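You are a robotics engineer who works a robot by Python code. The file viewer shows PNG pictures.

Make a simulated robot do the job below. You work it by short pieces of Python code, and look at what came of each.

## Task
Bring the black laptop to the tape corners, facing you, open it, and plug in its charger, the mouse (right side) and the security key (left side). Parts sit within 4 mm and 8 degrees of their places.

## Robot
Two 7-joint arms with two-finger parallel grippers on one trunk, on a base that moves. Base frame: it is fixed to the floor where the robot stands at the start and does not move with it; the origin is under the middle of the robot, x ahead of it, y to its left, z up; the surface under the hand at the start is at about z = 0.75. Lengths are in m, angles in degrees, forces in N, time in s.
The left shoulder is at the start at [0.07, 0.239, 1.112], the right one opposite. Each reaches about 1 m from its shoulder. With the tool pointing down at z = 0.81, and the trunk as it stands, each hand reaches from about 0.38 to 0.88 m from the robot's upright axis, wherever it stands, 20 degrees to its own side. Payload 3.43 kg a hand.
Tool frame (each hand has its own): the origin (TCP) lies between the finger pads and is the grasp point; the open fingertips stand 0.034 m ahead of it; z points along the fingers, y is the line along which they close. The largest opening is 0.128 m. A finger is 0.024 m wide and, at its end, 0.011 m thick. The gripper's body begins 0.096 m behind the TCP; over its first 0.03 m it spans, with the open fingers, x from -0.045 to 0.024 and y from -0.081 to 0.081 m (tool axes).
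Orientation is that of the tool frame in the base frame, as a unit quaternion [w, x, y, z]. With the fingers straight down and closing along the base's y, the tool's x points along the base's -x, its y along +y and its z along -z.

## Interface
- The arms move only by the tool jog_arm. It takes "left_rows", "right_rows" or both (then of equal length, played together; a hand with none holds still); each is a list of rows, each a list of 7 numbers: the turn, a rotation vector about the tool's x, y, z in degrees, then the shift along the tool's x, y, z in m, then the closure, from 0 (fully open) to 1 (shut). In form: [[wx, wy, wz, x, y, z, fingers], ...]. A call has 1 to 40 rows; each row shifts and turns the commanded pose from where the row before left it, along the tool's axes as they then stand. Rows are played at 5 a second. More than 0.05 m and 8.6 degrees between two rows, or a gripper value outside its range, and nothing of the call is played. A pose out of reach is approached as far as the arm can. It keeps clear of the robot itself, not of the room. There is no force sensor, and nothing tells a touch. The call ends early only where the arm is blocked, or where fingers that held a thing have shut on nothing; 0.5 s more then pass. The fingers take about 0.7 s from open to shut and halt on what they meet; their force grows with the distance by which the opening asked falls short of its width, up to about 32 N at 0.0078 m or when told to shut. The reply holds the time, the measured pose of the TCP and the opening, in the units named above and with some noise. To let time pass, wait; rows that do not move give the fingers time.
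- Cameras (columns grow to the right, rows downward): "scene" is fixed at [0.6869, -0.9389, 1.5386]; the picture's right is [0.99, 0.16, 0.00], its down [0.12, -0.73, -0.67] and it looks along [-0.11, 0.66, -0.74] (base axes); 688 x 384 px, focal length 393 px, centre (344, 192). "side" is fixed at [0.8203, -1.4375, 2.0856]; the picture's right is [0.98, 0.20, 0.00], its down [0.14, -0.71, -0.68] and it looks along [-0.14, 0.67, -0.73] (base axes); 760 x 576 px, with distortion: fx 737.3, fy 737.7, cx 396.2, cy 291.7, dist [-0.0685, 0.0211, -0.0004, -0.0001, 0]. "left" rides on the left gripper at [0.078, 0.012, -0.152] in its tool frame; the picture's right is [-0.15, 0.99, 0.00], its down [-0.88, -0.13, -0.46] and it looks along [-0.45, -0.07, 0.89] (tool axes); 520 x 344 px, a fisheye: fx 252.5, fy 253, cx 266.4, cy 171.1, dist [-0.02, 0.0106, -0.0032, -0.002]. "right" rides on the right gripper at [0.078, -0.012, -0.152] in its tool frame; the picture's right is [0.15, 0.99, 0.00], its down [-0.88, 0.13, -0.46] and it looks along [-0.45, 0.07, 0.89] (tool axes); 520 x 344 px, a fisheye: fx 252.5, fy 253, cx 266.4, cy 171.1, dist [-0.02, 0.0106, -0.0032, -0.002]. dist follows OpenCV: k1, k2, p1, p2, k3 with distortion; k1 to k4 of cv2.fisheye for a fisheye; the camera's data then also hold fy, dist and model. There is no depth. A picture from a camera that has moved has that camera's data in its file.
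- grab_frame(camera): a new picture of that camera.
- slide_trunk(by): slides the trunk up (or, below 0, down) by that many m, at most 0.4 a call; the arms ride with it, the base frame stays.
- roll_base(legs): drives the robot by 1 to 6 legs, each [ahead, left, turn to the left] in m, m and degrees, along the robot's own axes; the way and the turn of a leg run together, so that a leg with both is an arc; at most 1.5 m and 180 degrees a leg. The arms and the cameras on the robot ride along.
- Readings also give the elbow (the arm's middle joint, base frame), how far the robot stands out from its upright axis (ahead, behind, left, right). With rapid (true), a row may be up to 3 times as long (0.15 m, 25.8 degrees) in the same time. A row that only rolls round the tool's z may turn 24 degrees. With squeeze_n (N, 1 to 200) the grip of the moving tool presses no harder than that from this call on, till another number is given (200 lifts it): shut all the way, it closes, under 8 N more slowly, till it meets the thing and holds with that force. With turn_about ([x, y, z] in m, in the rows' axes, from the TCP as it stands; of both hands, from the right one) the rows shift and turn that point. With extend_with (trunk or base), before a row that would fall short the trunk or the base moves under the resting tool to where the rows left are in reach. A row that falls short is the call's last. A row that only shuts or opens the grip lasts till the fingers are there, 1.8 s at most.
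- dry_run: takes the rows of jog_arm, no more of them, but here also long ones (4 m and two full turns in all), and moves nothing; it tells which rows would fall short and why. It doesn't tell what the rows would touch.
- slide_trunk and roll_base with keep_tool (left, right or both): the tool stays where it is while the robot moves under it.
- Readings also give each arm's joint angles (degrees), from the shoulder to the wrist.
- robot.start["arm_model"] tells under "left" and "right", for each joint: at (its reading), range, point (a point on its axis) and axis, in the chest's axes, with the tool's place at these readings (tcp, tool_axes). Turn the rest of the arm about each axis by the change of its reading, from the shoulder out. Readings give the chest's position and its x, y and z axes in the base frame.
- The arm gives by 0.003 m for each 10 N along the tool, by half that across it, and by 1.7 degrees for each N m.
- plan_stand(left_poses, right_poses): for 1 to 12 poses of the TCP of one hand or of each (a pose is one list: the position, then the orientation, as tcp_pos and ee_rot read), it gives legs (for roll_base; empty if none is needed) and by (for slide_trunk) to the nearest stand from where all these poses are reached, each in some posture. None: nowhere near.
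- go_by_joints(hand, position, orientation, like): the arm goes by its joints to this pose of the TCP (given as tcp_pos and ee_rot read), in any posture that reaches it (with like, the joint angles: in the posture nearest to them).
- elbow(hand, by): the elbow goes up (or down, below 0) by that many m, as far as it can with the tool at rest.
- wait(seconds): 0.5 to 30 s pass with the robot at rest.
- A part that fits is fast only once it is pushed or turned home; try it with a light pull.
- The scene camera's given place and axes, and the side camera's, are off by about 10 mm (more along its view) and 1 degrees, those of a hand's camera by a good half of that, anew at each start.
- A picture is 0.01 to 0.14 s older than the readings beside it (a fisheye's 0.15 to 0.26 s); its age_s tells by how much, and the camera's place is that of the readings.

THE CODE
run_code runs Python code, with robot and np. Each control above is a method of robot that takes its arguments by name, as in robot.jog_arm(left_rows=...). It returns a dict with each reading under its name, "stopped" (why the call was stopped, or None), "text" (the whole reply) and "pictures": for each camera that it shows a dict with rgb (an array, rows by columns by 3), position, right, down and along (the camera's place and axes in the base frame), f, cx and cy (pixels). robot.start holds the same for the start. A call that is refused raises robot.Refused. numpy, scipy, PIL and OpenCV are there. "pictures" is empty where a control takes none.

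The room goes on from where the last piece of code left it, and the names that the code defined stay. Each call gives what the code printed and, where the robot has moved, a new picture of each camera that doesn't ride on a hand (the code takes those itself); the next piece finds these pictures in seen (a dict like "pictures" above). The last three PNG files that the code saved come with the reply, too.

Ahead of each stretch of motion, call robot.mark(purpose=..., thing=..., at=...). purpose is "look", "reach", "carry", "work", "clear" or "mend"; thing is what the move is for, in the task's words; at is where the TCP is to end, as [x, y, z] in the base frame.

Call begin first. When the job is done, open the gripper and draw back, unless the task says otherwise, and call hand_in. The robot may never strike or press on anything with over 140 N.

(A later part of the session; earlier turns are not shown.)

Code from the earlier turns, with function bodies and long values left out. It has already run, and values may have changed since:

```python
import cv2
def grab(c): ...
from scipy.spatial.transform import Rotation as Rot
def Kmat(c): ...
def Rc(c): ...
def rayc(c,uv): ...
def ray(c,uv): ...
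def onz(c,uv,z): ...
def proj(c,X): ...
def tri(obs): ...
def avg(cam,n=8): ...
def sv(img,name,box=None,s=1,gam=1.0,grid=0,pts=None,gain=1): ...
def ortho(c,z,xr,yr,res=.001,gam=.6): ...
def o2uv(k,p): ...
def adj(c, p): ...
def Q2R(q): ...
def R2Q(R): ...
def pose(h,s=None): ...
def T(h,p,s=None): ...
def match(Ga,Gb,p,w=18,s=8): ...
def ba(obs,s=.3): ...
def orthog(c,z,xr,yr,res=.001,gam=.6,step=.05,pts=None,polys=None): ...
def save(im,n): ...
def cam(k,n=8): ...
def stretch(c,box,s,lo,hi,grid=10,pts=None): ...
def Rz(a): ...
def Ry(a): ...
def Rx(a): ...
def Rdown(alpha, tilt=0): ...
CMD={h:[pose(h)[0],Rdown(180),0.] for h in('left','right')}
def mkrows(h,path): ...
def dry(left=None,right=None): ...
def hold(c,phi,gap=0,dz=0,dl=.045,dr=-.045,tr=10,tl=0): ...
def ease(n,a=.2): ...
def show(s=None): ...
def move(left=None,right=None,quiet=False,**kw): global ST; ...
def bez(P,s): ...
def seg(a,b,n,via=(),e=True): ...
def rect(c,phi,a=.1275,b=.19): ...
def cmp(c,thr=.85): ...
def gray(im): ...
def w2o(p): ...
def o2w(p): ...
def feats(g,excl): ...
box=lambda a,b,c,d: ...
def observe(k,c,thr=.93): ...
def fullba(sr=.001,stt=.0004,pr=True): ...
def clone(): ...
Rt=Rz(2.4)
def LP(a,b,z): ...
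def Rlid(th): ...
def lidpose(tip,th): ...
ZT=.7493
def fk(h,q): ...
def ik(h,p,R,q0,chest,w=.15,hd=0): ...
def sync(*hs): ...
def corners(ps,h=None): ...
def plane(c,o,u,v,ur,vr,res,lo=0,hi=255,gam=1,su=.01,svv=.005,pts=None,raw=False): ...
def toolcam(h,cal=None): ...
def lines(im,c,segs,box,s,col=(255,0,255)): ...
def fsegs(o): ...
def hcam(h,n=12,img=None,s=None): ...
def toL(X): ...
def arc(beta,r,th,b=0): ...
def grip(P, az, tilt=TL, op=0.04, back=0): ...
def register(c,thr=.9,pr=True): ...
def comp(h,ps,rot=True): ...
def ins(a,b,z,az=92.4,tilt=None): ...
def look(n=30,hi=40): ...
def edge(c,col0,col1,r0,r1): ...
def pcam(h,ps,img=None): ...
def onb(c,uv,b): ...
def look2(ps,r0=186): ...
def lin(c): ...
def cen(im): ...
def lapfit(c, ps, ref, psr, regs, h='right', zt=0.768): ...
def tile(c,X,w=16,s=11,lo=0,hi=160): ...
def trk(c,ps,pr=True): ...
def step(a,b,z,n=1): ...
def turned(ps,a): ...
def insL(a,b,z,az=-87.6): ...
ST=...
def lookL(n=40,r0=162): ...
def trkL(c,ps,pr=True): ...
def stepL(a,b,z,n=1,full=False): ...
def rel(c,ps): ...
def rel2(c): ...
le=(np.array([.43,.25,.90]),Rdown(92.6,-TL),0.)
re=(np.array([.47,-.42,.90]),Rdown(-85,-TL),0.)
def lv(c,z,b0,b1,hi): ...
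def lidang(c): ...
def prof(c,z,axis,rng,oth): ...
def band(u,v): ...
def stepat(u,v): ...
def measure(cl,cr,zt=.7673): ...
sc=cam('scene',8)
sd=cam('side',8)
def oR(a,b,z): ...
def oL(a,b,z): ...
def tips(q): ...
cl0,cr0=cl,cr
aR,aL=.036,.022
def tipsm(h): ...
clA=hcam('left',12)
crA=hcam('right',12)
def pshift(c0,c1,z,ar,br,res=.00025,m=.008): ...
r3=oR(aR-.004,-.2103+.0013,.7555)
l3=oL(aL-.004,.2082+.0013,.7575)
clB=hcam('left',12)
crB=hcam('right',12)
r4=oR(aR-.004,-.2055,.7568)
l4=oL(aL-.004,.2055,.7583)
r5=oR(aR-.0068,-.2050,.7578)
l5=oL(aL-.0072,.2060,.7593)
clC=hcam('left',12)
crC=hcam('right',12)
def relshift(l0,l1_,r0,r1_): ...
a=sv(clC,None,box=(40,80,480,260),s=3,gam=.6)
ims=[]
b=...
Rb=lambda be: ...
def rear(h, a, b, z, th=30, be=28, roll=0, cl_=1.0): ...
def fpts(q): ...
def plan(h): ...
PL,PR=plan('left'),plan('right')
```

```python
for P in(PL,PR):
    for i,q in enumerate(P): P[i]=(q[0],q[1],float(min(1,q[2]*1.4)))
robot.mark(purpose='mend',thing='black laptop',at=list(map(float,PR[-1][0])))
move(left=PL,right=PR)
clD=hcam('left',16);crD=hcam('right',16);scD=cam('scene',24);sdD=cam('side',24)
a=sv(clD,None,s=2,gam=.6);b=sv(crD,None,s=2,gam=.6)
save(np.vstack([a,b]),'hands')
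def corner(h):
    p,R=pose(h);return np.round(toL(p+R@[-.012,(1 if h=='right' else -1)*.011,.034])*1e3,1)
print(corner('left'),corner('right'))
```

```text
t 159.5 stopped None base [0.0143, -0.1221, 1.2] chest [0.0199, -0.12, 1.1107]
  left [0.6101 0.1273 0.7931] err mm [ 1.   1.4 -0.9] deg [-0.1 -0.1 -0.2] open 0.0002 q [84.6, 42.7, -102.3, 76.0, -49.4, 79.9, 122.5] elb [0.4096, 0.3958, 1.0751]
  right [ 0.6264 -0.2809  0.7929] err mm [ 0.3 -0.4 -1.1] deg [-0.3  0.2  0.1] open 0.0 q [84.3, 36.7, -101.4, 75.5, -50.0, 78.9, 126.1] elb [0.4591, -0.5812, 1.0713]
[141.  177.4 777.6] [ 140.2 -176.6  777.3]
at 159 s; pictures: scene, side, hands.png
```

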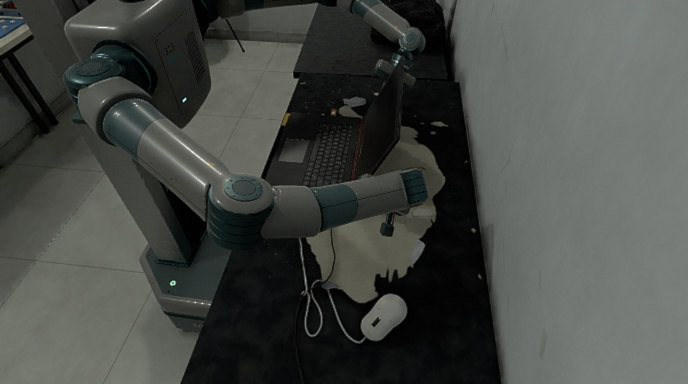

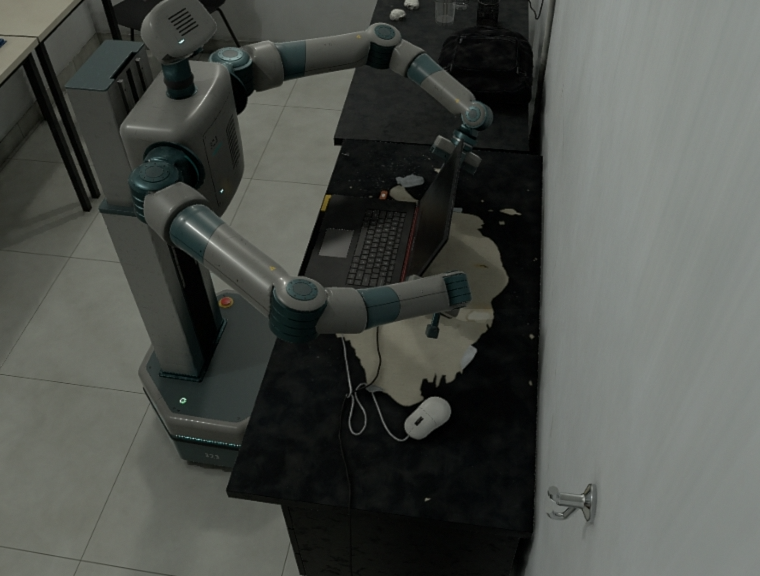

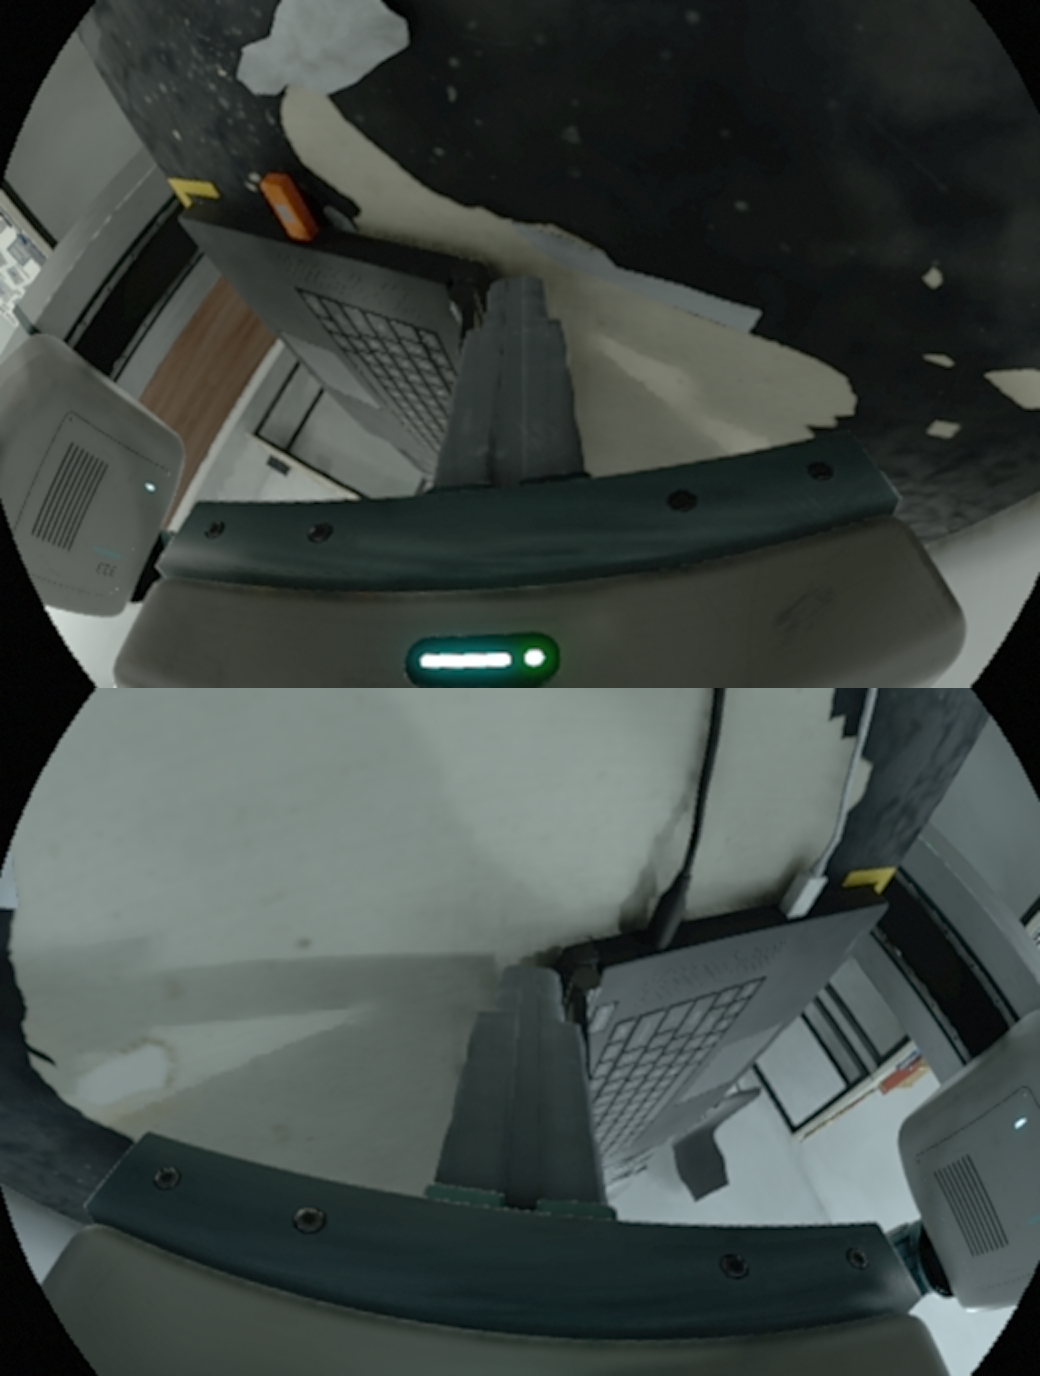

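```python
def fshift(c0,c1,z,ar,br,res=.0005):
    i0,us,vs=plane(c0,LP(0,0,z),Rt[:,0],Rt[:,1],ar,br,res,raw=True);i1,_,_=plane(c1,LP(0,0,z),Rt[:,0],Rt[:,1],ar,br,res,raw=True)
    g=lambda i:cv2.GaussianBlur(np.float32(i).mean(2),(0,0),2)
    W=np.eye(2,3,dtype=np.float32)
    try: cc,W=cv2.findTransformECC(g(i0),g(i1),W,cv2.MOTION_TRANSLATION,(3,200,1e-6),None,1)
    except Exception as e: return None
    return np.round([W[0,2]*res*1e3,-W[1,2]*res*1e3,cc],2).tolist()
def fixedshift():
    s1,s2=cam('scene',16),cam('side',16)
    for n,c0,c1 in(('scene',sc,s1),('side',sd,s2)):
        print(n,'kb left',fshift(c0,c1,.766,(-.02,.12),(.04,.18)),'kb mid',fshift(c0,c1,.766,(.02,.12),(-.09,.04)),'key',fshift(c0,c1,.764,(-.0,.04),(.195,.24)),'desk',fshift(c0,c1,ZT,(.04,.15),(.24,.34)))
    return s1,s2
_=fixedshift()
qL=rear('left',.1325,.176,.7785);qR=rear('right',.133,-.176,.7785)
robot.mark(purpose='carry',thing='black laptop',at=list(map(float,qR[0])))
move(left=seg(tuple(CMD['left']),qL,4),right=seg(tuple(CMD['right']),qR,4))
print(corner('left'),corner('right'))
_=fixedshift()
clE=hcam('left',16);crE=hcam('right',16)
save(np.vstack([np.hstack([sv(c,None,box=(190,100,300,200),s=6,gam=.5) for c in(clD,clE)]),np.hstack([sv(c,None,box=(230,100,340,200),s=6,gam=.5) for c in(crD,crE)])]),'hands')
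```

```text
scene kb left [0.12, -0.02, 0.62] kb mid [-0.05, 0.01, 0.99] key [0.09, -0.24, 0.99] desk [-0.46, 0.04, 0.99]
side kb left [0.25, 0.02, 0.52] kb mid [-0.0, -0.0, 1.0] key [-0.03, 0.14, 0.99] desk [-0.5, -0.01, 0.99]
t 160.8 stopped None base [0.0143, -0.1221, 1.2] chest [0.0203, -0.1205, 1.1134]
  left [0.6029 0.1263 0.7934] err mm [ 1.3  0.7 -0.6] deg [-0.2 -0.1 -0. ] open 0.0002 q [84.5, 43.6, -102.5, 78.1, -49.7, 78.9, 123.3] elb [0.4041, 0.4006, 1.0733]
  right [ 0.6189 -0.2803  0.7931] err mm [-0.2  0.5 -0.9] deg [-0.2  0.1  0.1] open 0.0 q [84.6, 37.4, -102.5, 77.3, -49.7, 77.4, 126.3] elb [0.4515, -0.5849, 1.0715]
[133.9 176.6 777.9] [ 132.8 -175.6  777.5]
scene kb left [0.11, -0.05, 0.61] kb mid [-0.05, 0.02, 0.99] key [0.1, -0.28, 0.99] desk [-1.01, -0.04, 0.97]
side kb left [0.29, 0.02, 0.51] kb mid [-0.0, -0.01, 0.99] key [-0.02, 0.15, 0.99] desk [-1.18, -0.07, 0.96]
at 161 s; pictures: scene, side, hands.png
```

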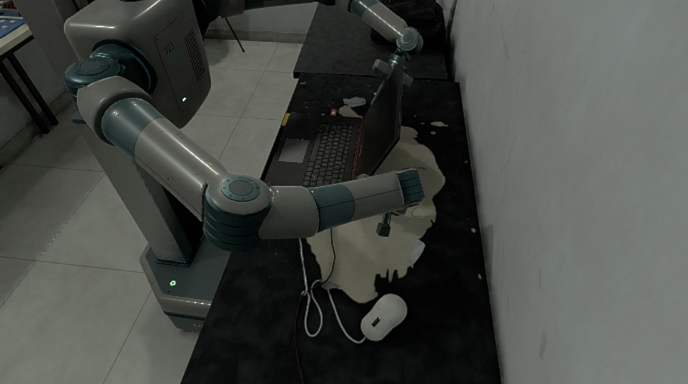

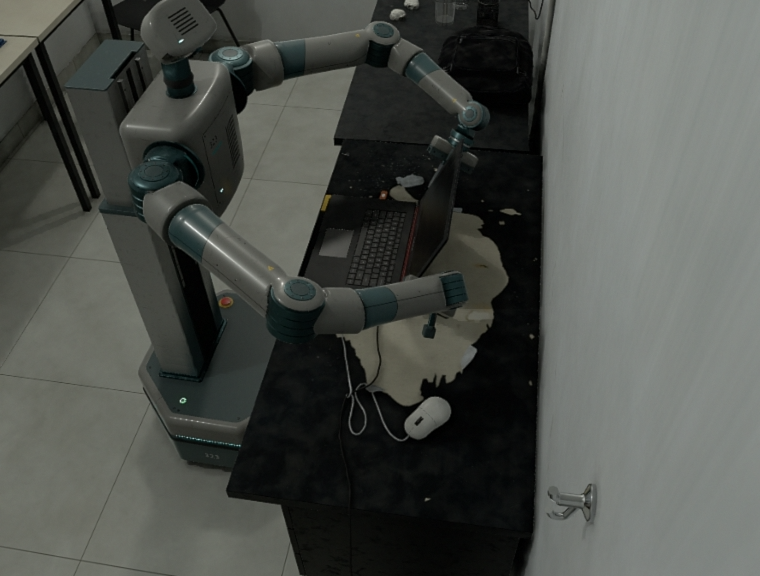

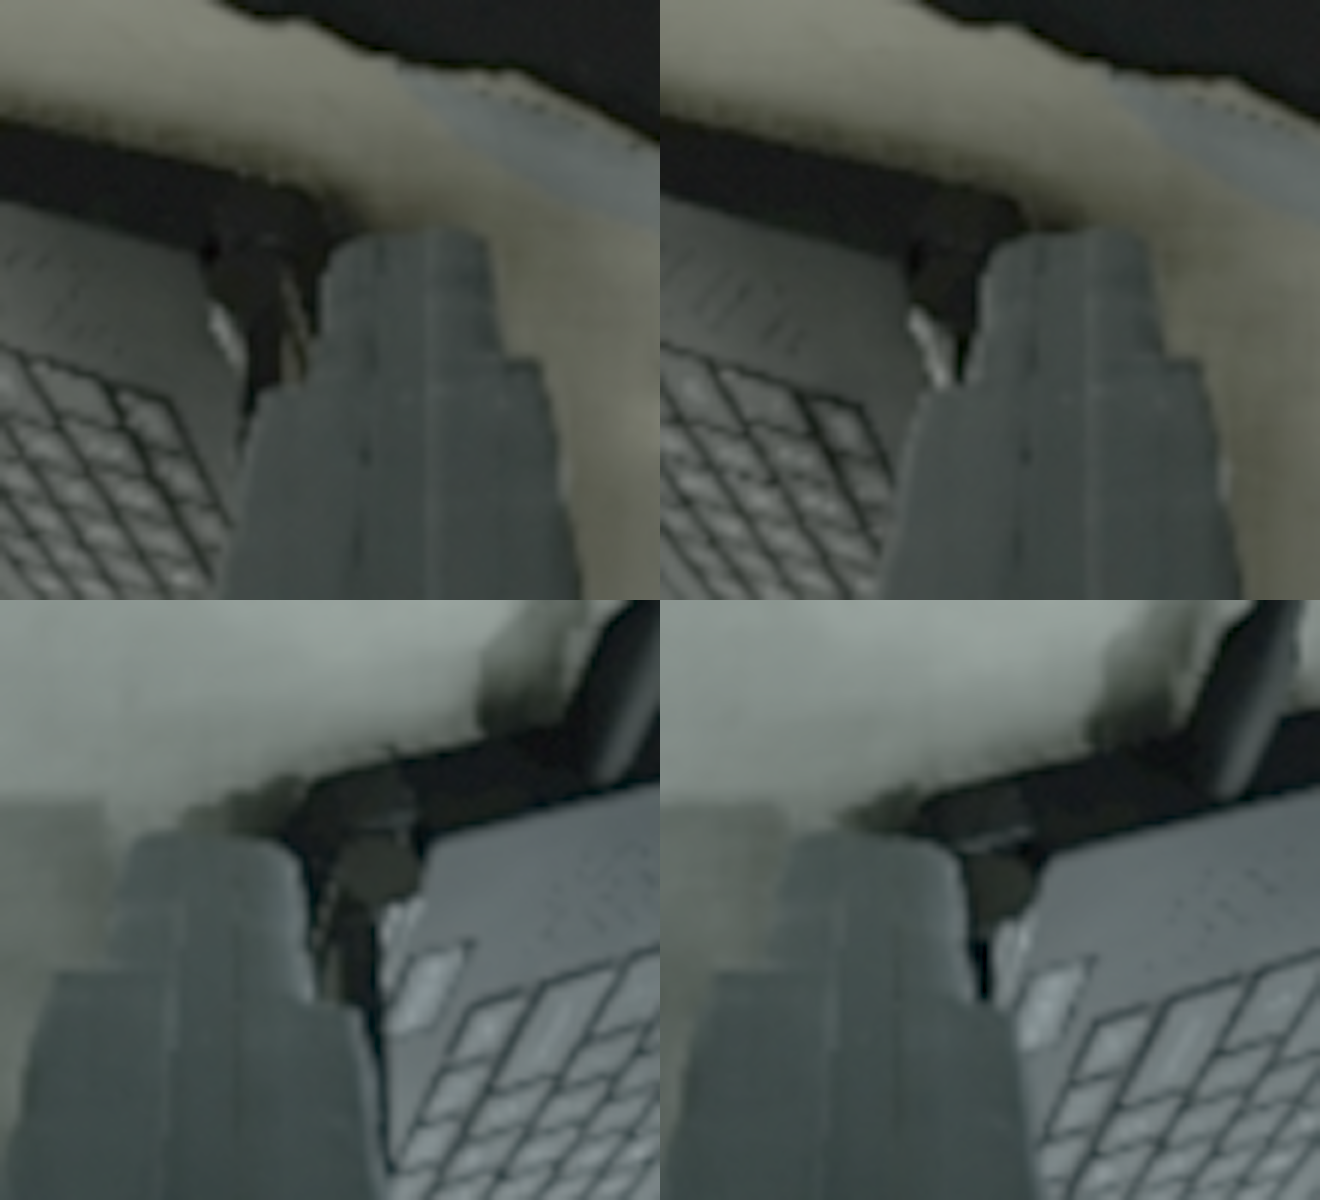

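```python
def fixedshift():
    s1,s2=cam('scene',16),cam('side',16)
    for n,c0,c1 in(('scene',scD,s1),('side',sdD,s2)):
        print(n,'kb left',fshift(c0,c1,.766,(-.02,.11),(.04,.18)),'kb mid',fshift(c0,c1,.766,(.02,.11),(-.09,.04)),'key',fshift(c0,c1,.764,(-.0,.04),(.195,.24)),'lid top',fshift(c0,c1,.99,(.215,.25),(-.2,-.12)))
    return s1,s2
_=fixedshift()
qL=rear('left',.1265,.177,.7785);qR=rear('right',.128,-.175,.7785)
robot.mark(purpose='carry',thing='black laptop',at=list(map(float,qR[0])))
move(left=seg(tuple(CMD['left']),qL,3),right=seg(tuple(CMD['right']),qR,3))
print(corner('left'),corner('right'))
_=fixedshift()
clF=hcam('left',16);crF=hcam('right',16)
save(np.vstack([np.hstack([sv(c,None,box=(190,100,300,200),s=6,gam=.5) for c in(clE,clF)]),np.hstack([sv(c,None,box=(230,100,340,200),s=6,gam=.5) for c in(crE,crF)])]),'hands')
```

```text
scene kb left [-0.03, -0.0, 1.0] kb mid [0.0, 0.01, 1.0] key [0.01, -0.04, 1.0] lid top [0.03, 0.04, 1.0]
side kb left [-0.05, 0.04, 0.99] kb mid [-0.01, 0.01, 1.0] key [0.01, 0.01, 1.0] lid top [0.14, 0.14, 0.99]
t 161.6 stopped None base [0.0146, -0.1221, 1.2] chest [0.0213, -0.1203, 1.1128]
  left [0.6021 0.1275 0.7927] err mm [ 6.6  1.1 -1.3] deg [-0.2 -0.6  0.2] open 0.0002 q [84.6, 44.3, -102.4, 79.4, -50.0, 78.1, 123.8] elb [0.3998, 0.4031, 1.0762]
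  right [ 0.6185 -0.2803  0.7931] err mm [ 4.4 -0.3 -0.9] deg [-0.1 -0.3 -0.2] open 0.0 q [84.8, 37.9, -102.5, 78.4, -50.0, 76.7, 126.9] elb [0.4512, -0.5883, 1.0711]
[133.4 177.7 777.1] [ 132.6 -175.5  777.4]
scene kb left [-0.04, 0.02, 0.99] kb mid [0.0, 0.01, 1.0] key [-0.16, -0.01, 0.99] lid top [0.04, 0.02, 1.0]
side kb left [-0.07, 0.05, 0.98] kb mid [0.0, 0.01, 1.0] key [0.0, 0.01, 1.0] lid top [0.22, 0.13, 0.98]
at 162 s; pictures: scene, side, hands.png
```

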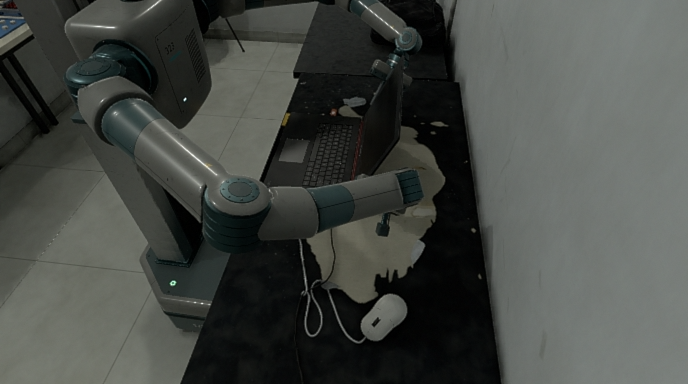

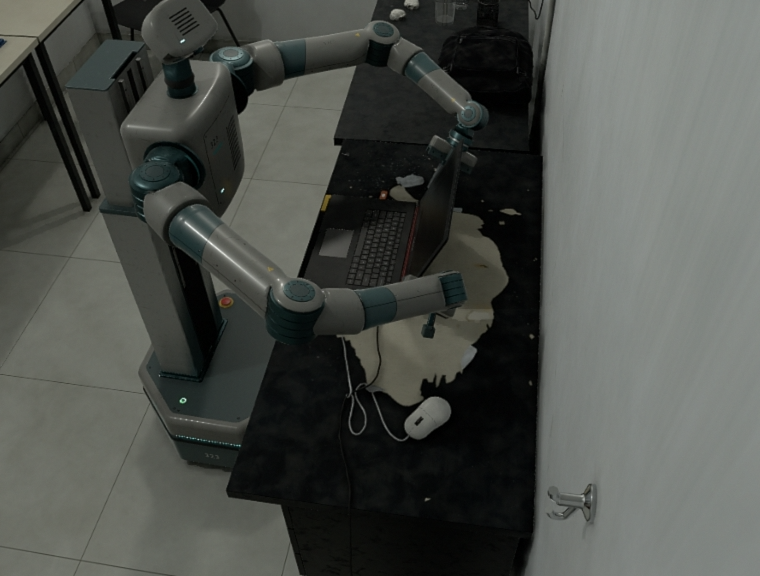

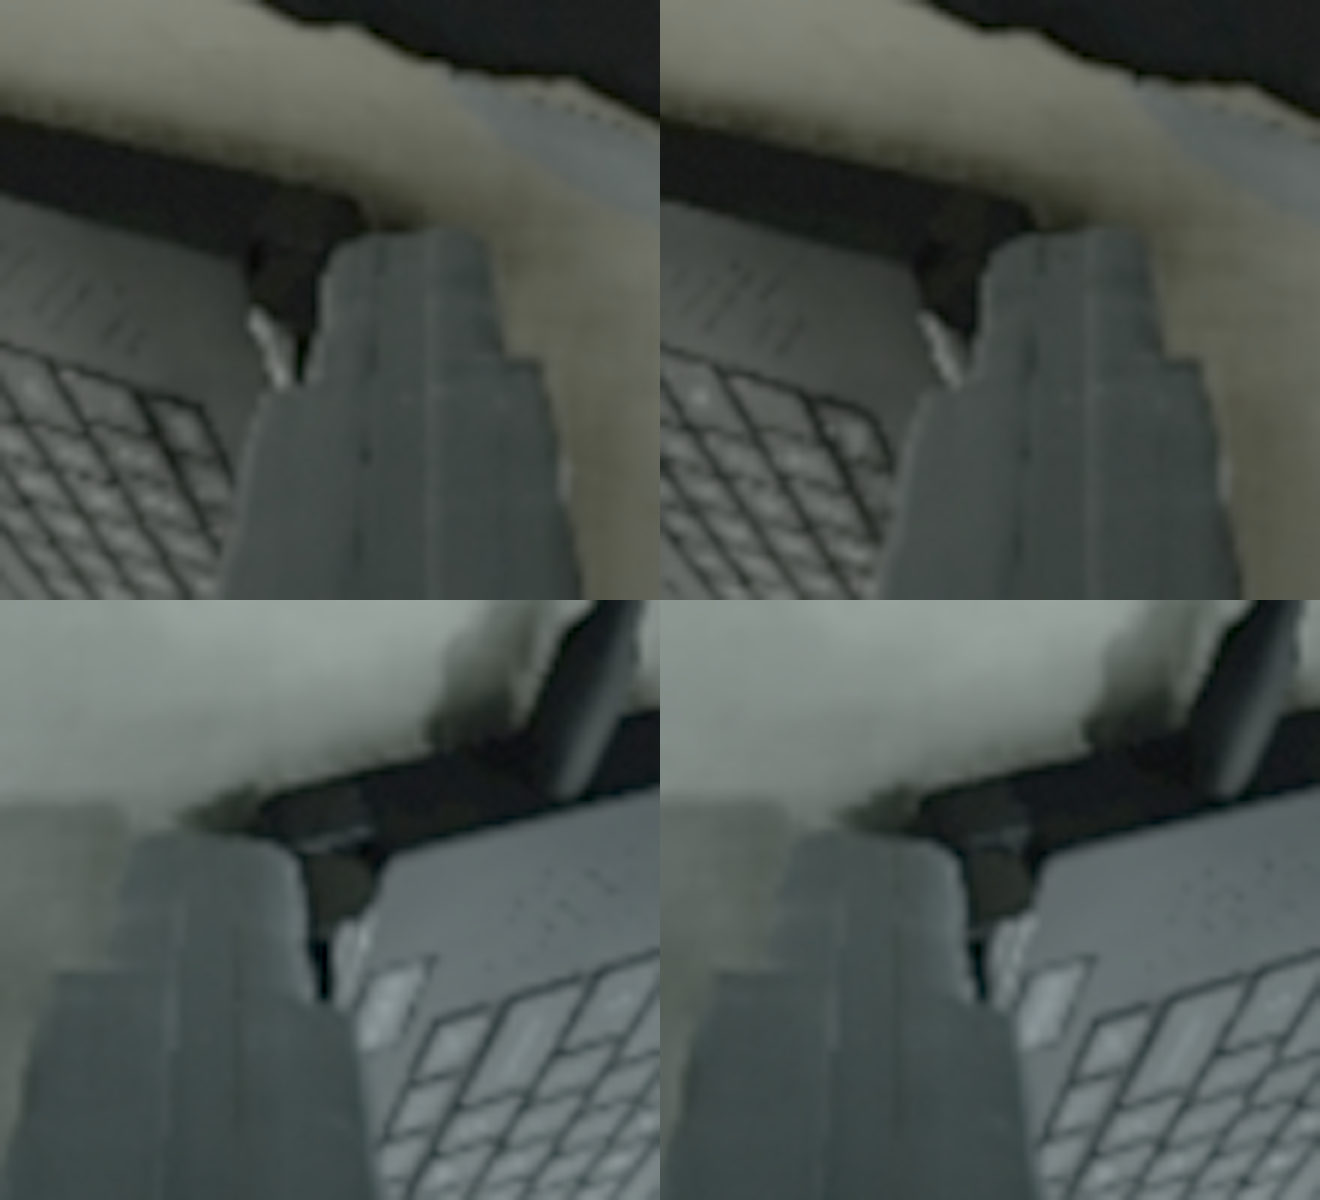

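```python
aLc,aRc=.1265,.128
def est():
    s1,s2=cam('scene',10),cam('side',10)
    v=[fshift(c0,c1,.766,ar,br) for c0,c1 in((scD,s1),(sdD,s2)) for ar,br in(((-.02,.11),(.04,.18)),((.02,.11),(-.09,.04)))]
    print(v,'lid',fshift(scD,s1,.99,(.215,.25),(-.2,-.12)))
    return -np.mean([x[0] for x in v])
done=0
for k in range(3):
    st=(3.1-done)*1e-3;aLc-=st;aRc-=st
    qL=rear('left',aLc,.1775,.7785);qR=rear('right',aRc,-.1745,.7785)
    robot.mark(purpose='carry',thing='black laptop',at=list(map(float,qR[0])))
    move(left=seg(tuple(CMD['left']),qL,2),right=seg(tuple(CMD['right']),qR,2))
    print(corner('left'),corner('right'));done=est();print('moved',done)
    if done>1.0 or ST['stopped']: break
clF=hcam('left',16);crF=hcam('right',16)
save(np.vstack([sv(clF,None,s=2,gam=.6),sv(crF,None,s=2,gam=.6)]),'hands')
```

```text
t 162.4 stopped None base [0.0143, -0.1221, 1.2] chest [0.0208, -0.1203, 1.1126]
  left [0.5966 0.1261 0.7932] err mm [ 4.2 -0.6 -0.8] deg [-0.3 -0.5  0.3] open 0.0002 q [84.6, 44.9, -102.5, 80.4, -50.2, 77.6, 124.1] elb [0.3996, 0.4094, 1.0731]
  right [ 0.6138 -0.2797  0.7944] err mm [ 2.9 -0.1  0.4] deg [-0.2 -0.4 -0.2] open 0.0 q [85.0, 38.2, -102.6, 79.4, -50.2, 76.4, 127.3] elb [0.4525, -0.5873, 1.0725]
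[127.8 176.5 777.6] [ 128.  -174.7  778.6]
[[-4.14, 0.45, 0.88], [-4.17, 0.48, 0.85], [-4.11, 0.83, 0.93], [-4.23, 0.61, 0.92]] lid [-3.79, 0.34, 0.99]
moved 4.1625
at 163 s; pictures: scene, side, hands.png
```

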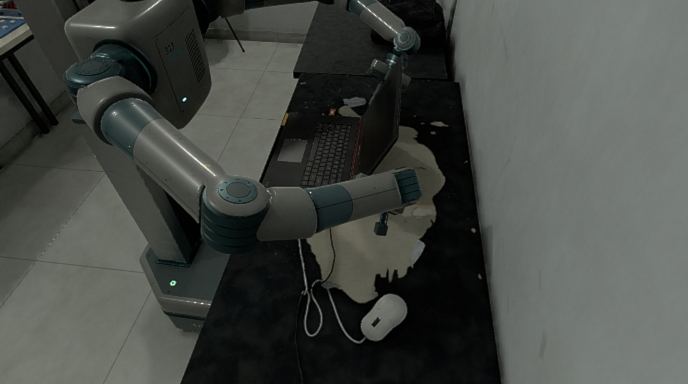

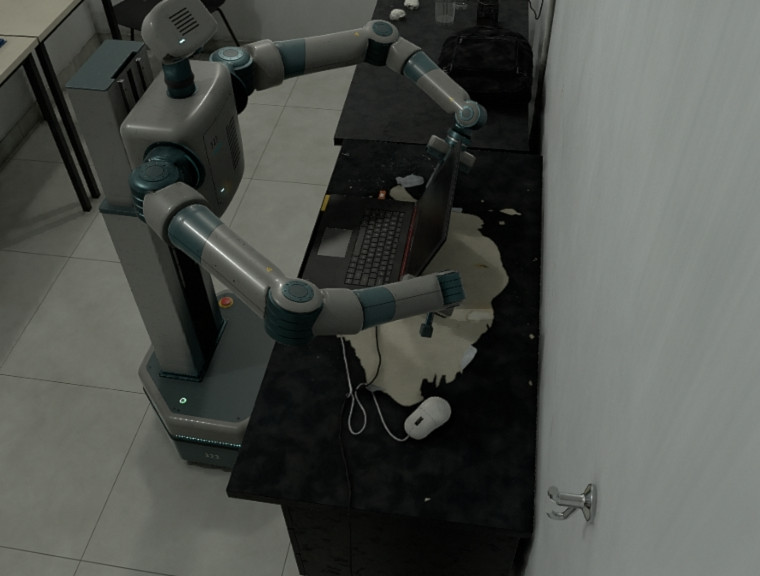

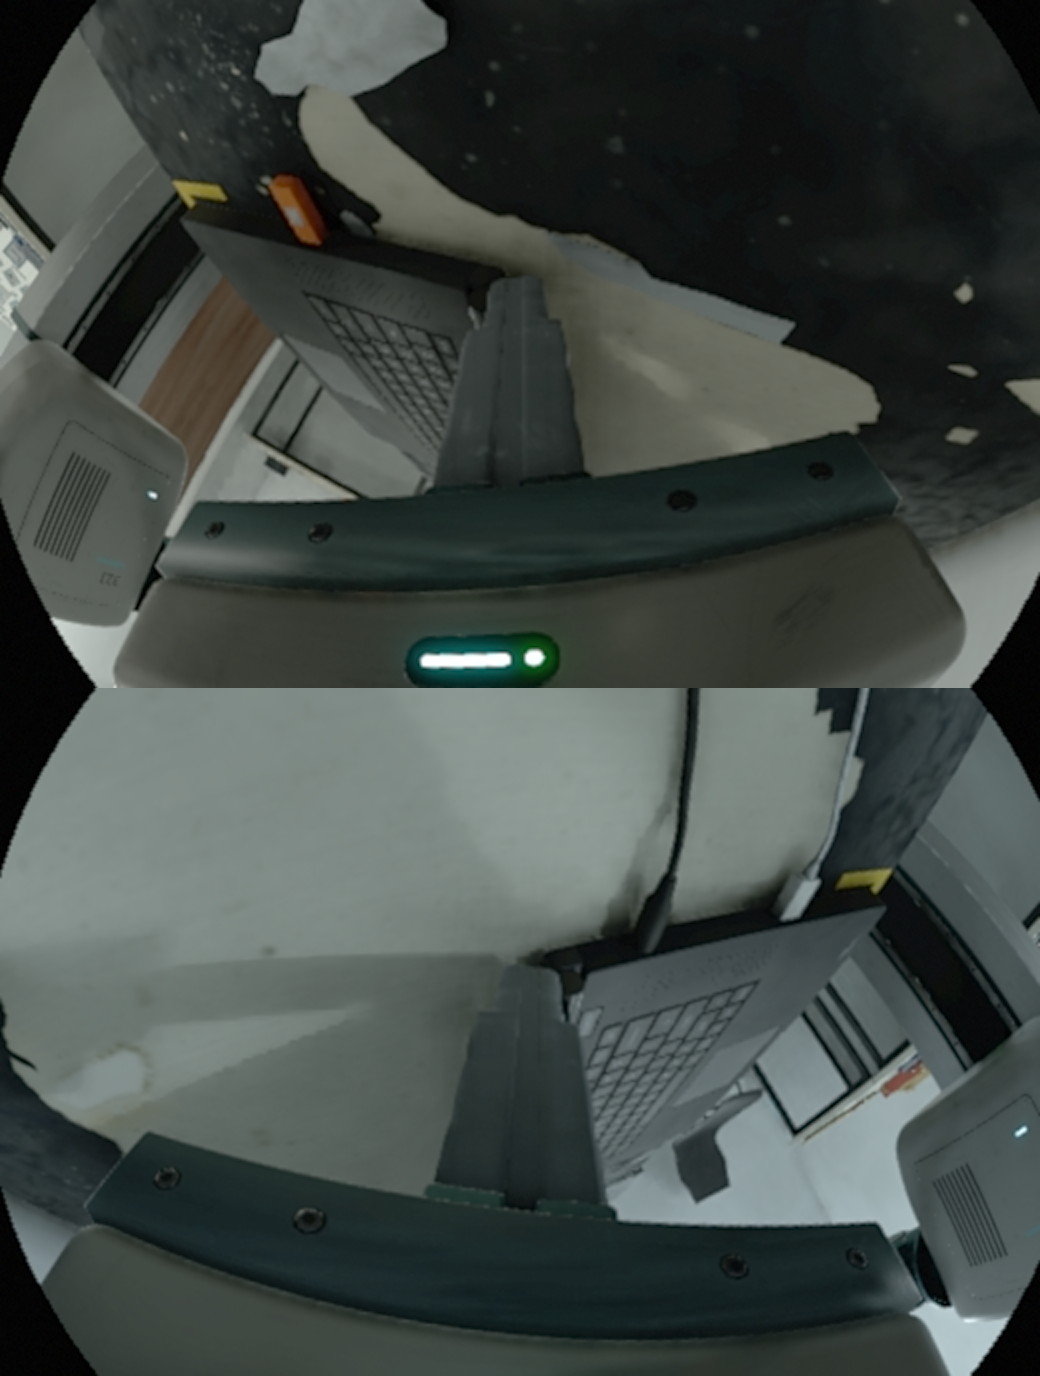

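```python
def planout(h,e):
    s=1 if h=='left' else -1
    q0=tuple(CMD[h]);q1=rear(h,.131,s*.177,.779);q2=rear(h,.141,s*.187,.784);q3=rear(h,.147,s*.208,.797);q4=rear(h,.146,s*.236,.815)
    e=(np.array(e[0]),e[1],0.)
    return [q1,q2,q3,q4]+[seg(q4,e,100,via=[q4[0]+[-.02,s*.07,.05]],e=False)[i] for i in(15,31,47,62,76,88,96,99)]
PL,PR=planout('left',le),planout('right',re)
for h,P in(('left',PL),('right',PR)):
    print(h,[(round(fpts(q)[:,2].min()*1e3),round(np.abs(fpts(q)[:,1]).min()*1e3)) for q in P])
r=dry(PL,PR)
if 'every row' in r['text']:
    robot.mark(purpose='clear',thing='black laptop',at=list(map(float,PR[-1][0])))
    move(left=PL,right=PR)
    cl=register(hcam('left',24));cr=register(hcam('right',24))
    measure(cl,cr)
    save(np.vstack([np.hstack([sv(c,None,box=(170,140,380,230),s=4,gam=.6) for c in(cl0,cl)]),np.hstack([sv(c,None,box=(150,140,360,230),s=4,gam=.6) for c in(cr0,cr)])]),'hands')
    for n,c0,c1,s in(('L',cl0,cl,1),('R',cr0,cr,-1)):
        print(n,'kb',pshift(c0,c1,.766,(-.005,.09),tuple(sorted((s*.125,s*.17)))),'tape end',pshift(c0,c1,ZT,(-.1,-.07),tuple(sorted((s*.195,s*.215)))))
    print('key',pshift(cl0,cl,.764,(.004,.032),(.186,.235)),'mouse plug',pshift(cr0,cr,.764,(-.024,.002),(-.212,-.182)),'charger',pshift(cr0,cr,.762,(.072,.094),(-.235,-.182)))
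```

```text
left [(758, 177), (763, 187), (776, 208), (794, 236), (804, 258), (815, 276), (826, 291), (837, 301), (847, 309), (856, 313), (862, 315), (864, 316)]
right [(758, 177), (763, 187), (776, 208), (794, 236), (805, 258), (815, 276), (826, 291), (837, 302), (847, 309), (856, 313), (862, 314), (864, 314)]
every row is in reach
t 165.7 stopped None base [0.0143, -0.1221, 1.2] chest [0.0177, -0.1195, 1.1117]
  left [0.4327 0.2519 0.901 ] err mm [2.7 1.9 1. ] deg [-0.1 -0.1  0. ] open 0.1276 q [104.8, 78.5, -103.0, 129.8, -79.5, 79.7, 141.5] elb [0.1863, 0.5389, 1.1343]
  right [ 0.4695 -0.4198  0.8997] err mm [-0.5  0.2 -0.3] deg [ 0.1  0.1 -0.2] open 0.128 q [105.1, 69.4, -104.6, 129.0, -79.1, 76.5, 144.1] elb [0.2754, -0.7454, 1.1516]
22 med res 0.19990309775555204 tip true-read mm [ 1.8 -0.7 -0.7] rot [ 0.    0.13 -0.09]
19 med res 0.15860309924804028 tip true-read mm [-1.2 -1.4  1.6] rot [ 0.06 -0.06 -0.03]
L side tape (np.float64(195.6), np.float64(209.0)) laptop side 191.0 | front tape inner -131.6 outer -144.4 tape end -77.5 laptop front -128.5
R side tape (np.float64(-206.8), np.float64(-193.8)) laptop side -190.8 | front tape inner -132.4 outer -144.7 tape end -78.2 laptop front -129.3
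L kb (array([-4.5 ,  1.25]), 0.853) tape end (array([0.25, 0.25]), 0.997)
R kb (array([-4.  ,  0.75]), 0.881) tape end (array([0.  , 0.25]), 0.992)
key (array([-4.5,  1. ]), 0.984) mouse plug (array([-4.5,  1. ]), 0.994) charger (array([-4.75,  1.25]), 0.986)
at 166 s; pictures: scene, side, hands.png
```

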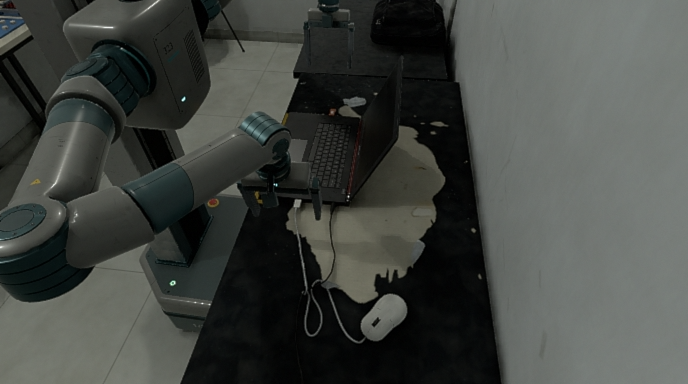

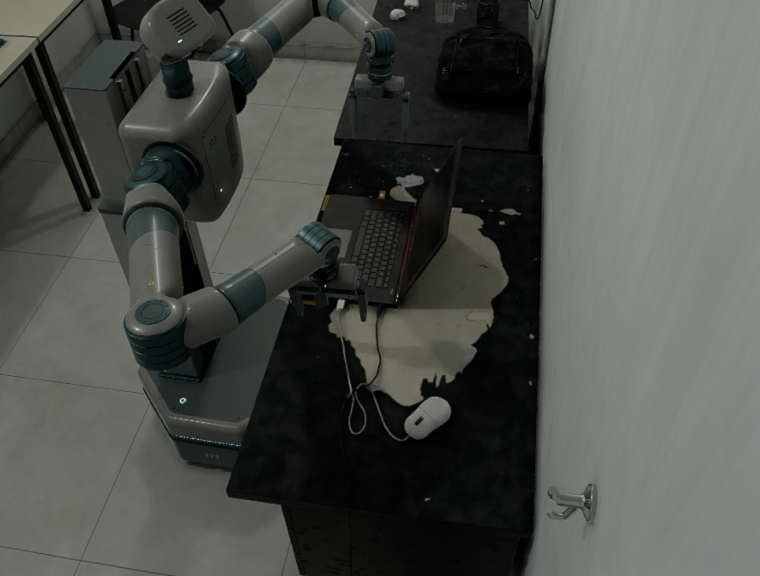

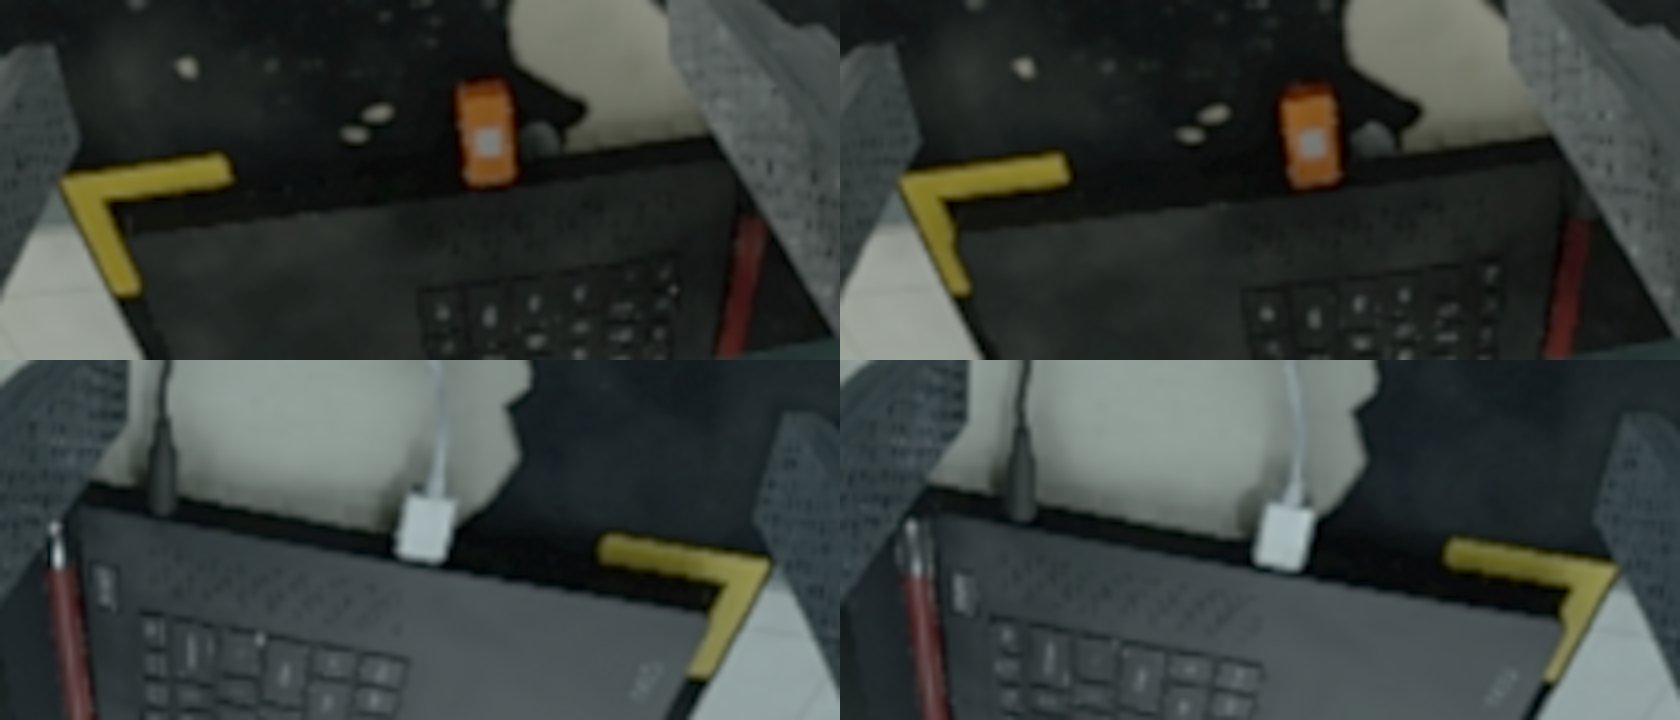

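```python
s1,s2=cam('scene',24),cam('side',24)
for n,c in(('scene',s1),('side',s2)):
    print(n,'desk offset vs left cam',fshift(cl,c,ZT,(.035,.10),(.225,.31)),'vs right cam',fshift(cr,c,ZT,(-.06,-.025),(-.31,-.22)))
for z in(.764,.7655,.767,.7685):
    print(z,'left edge: hand',stepat(*prof(cl,z,'b',(.183,.2),(-.10,-.05))),stepat(*prof(cl,z,'b',(.183,.196),(.06,.09))),
      'scene',stepat(*prof(s1,z,'b',(.178,.204),(.06,.095))),'side',stepat(*prof(s2,z,'b',(.178,.204),(.06,.095))),
      '| front scene',stepat(*prof(s1,z,'a',(-.135,-.12),(0.0,.12))),'side',stepat(*prof(s2,z,'a',(-.135,-.12),(0.02,.12))),
      'hands',stepat(*prof(cl,z,'a',(-.134,-.12),(.135,.152))),stepat(*prof(cr,z,'a',(-.134,-.12),(-.152,-.135))))
sv(s1,'final',box=(230,40,460,360),s=3,gam=.7)
```

```text
scene desk offset vs left cam [-0.0, -1.13, 0.66] vs right cam [-0.24, 0.15, 1.0]
side desk offset vs left cam [-0.1, 0.09, 0.67] vs right cam [-0.02, -0.01, 1.0]
0.764 left edge: hand 187.8 185.9 scene 194.6 side 194.6 | front scene -134.3 side -129.0 hands -129.8 -131.9
0.7655 left edge: hand 189.4 187.3 scene 192.8 side 192.8 | front scene -134.3 side -128.4 hands -129.2 -131.0
0.767 left edge: hand 190.8 188.7 scene 190.6 side 191.0 | front scene -134.3 side -127.8 hands -128.6 -130.4
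0.7685 left edge: hand 192.2 190.1 scene 188.6 side 189.2 | front scene -134.0 side -127.6 hands -133.5 -133.6
at 166 s; pictures: final.png
```

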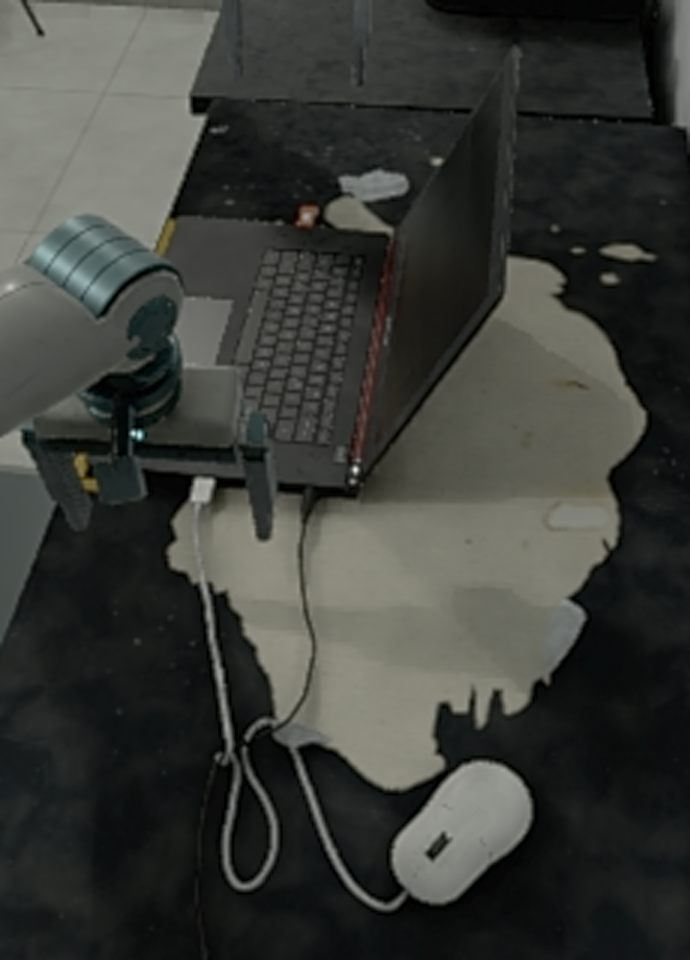

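Request:
hand_in()

```text
Handed in.
```

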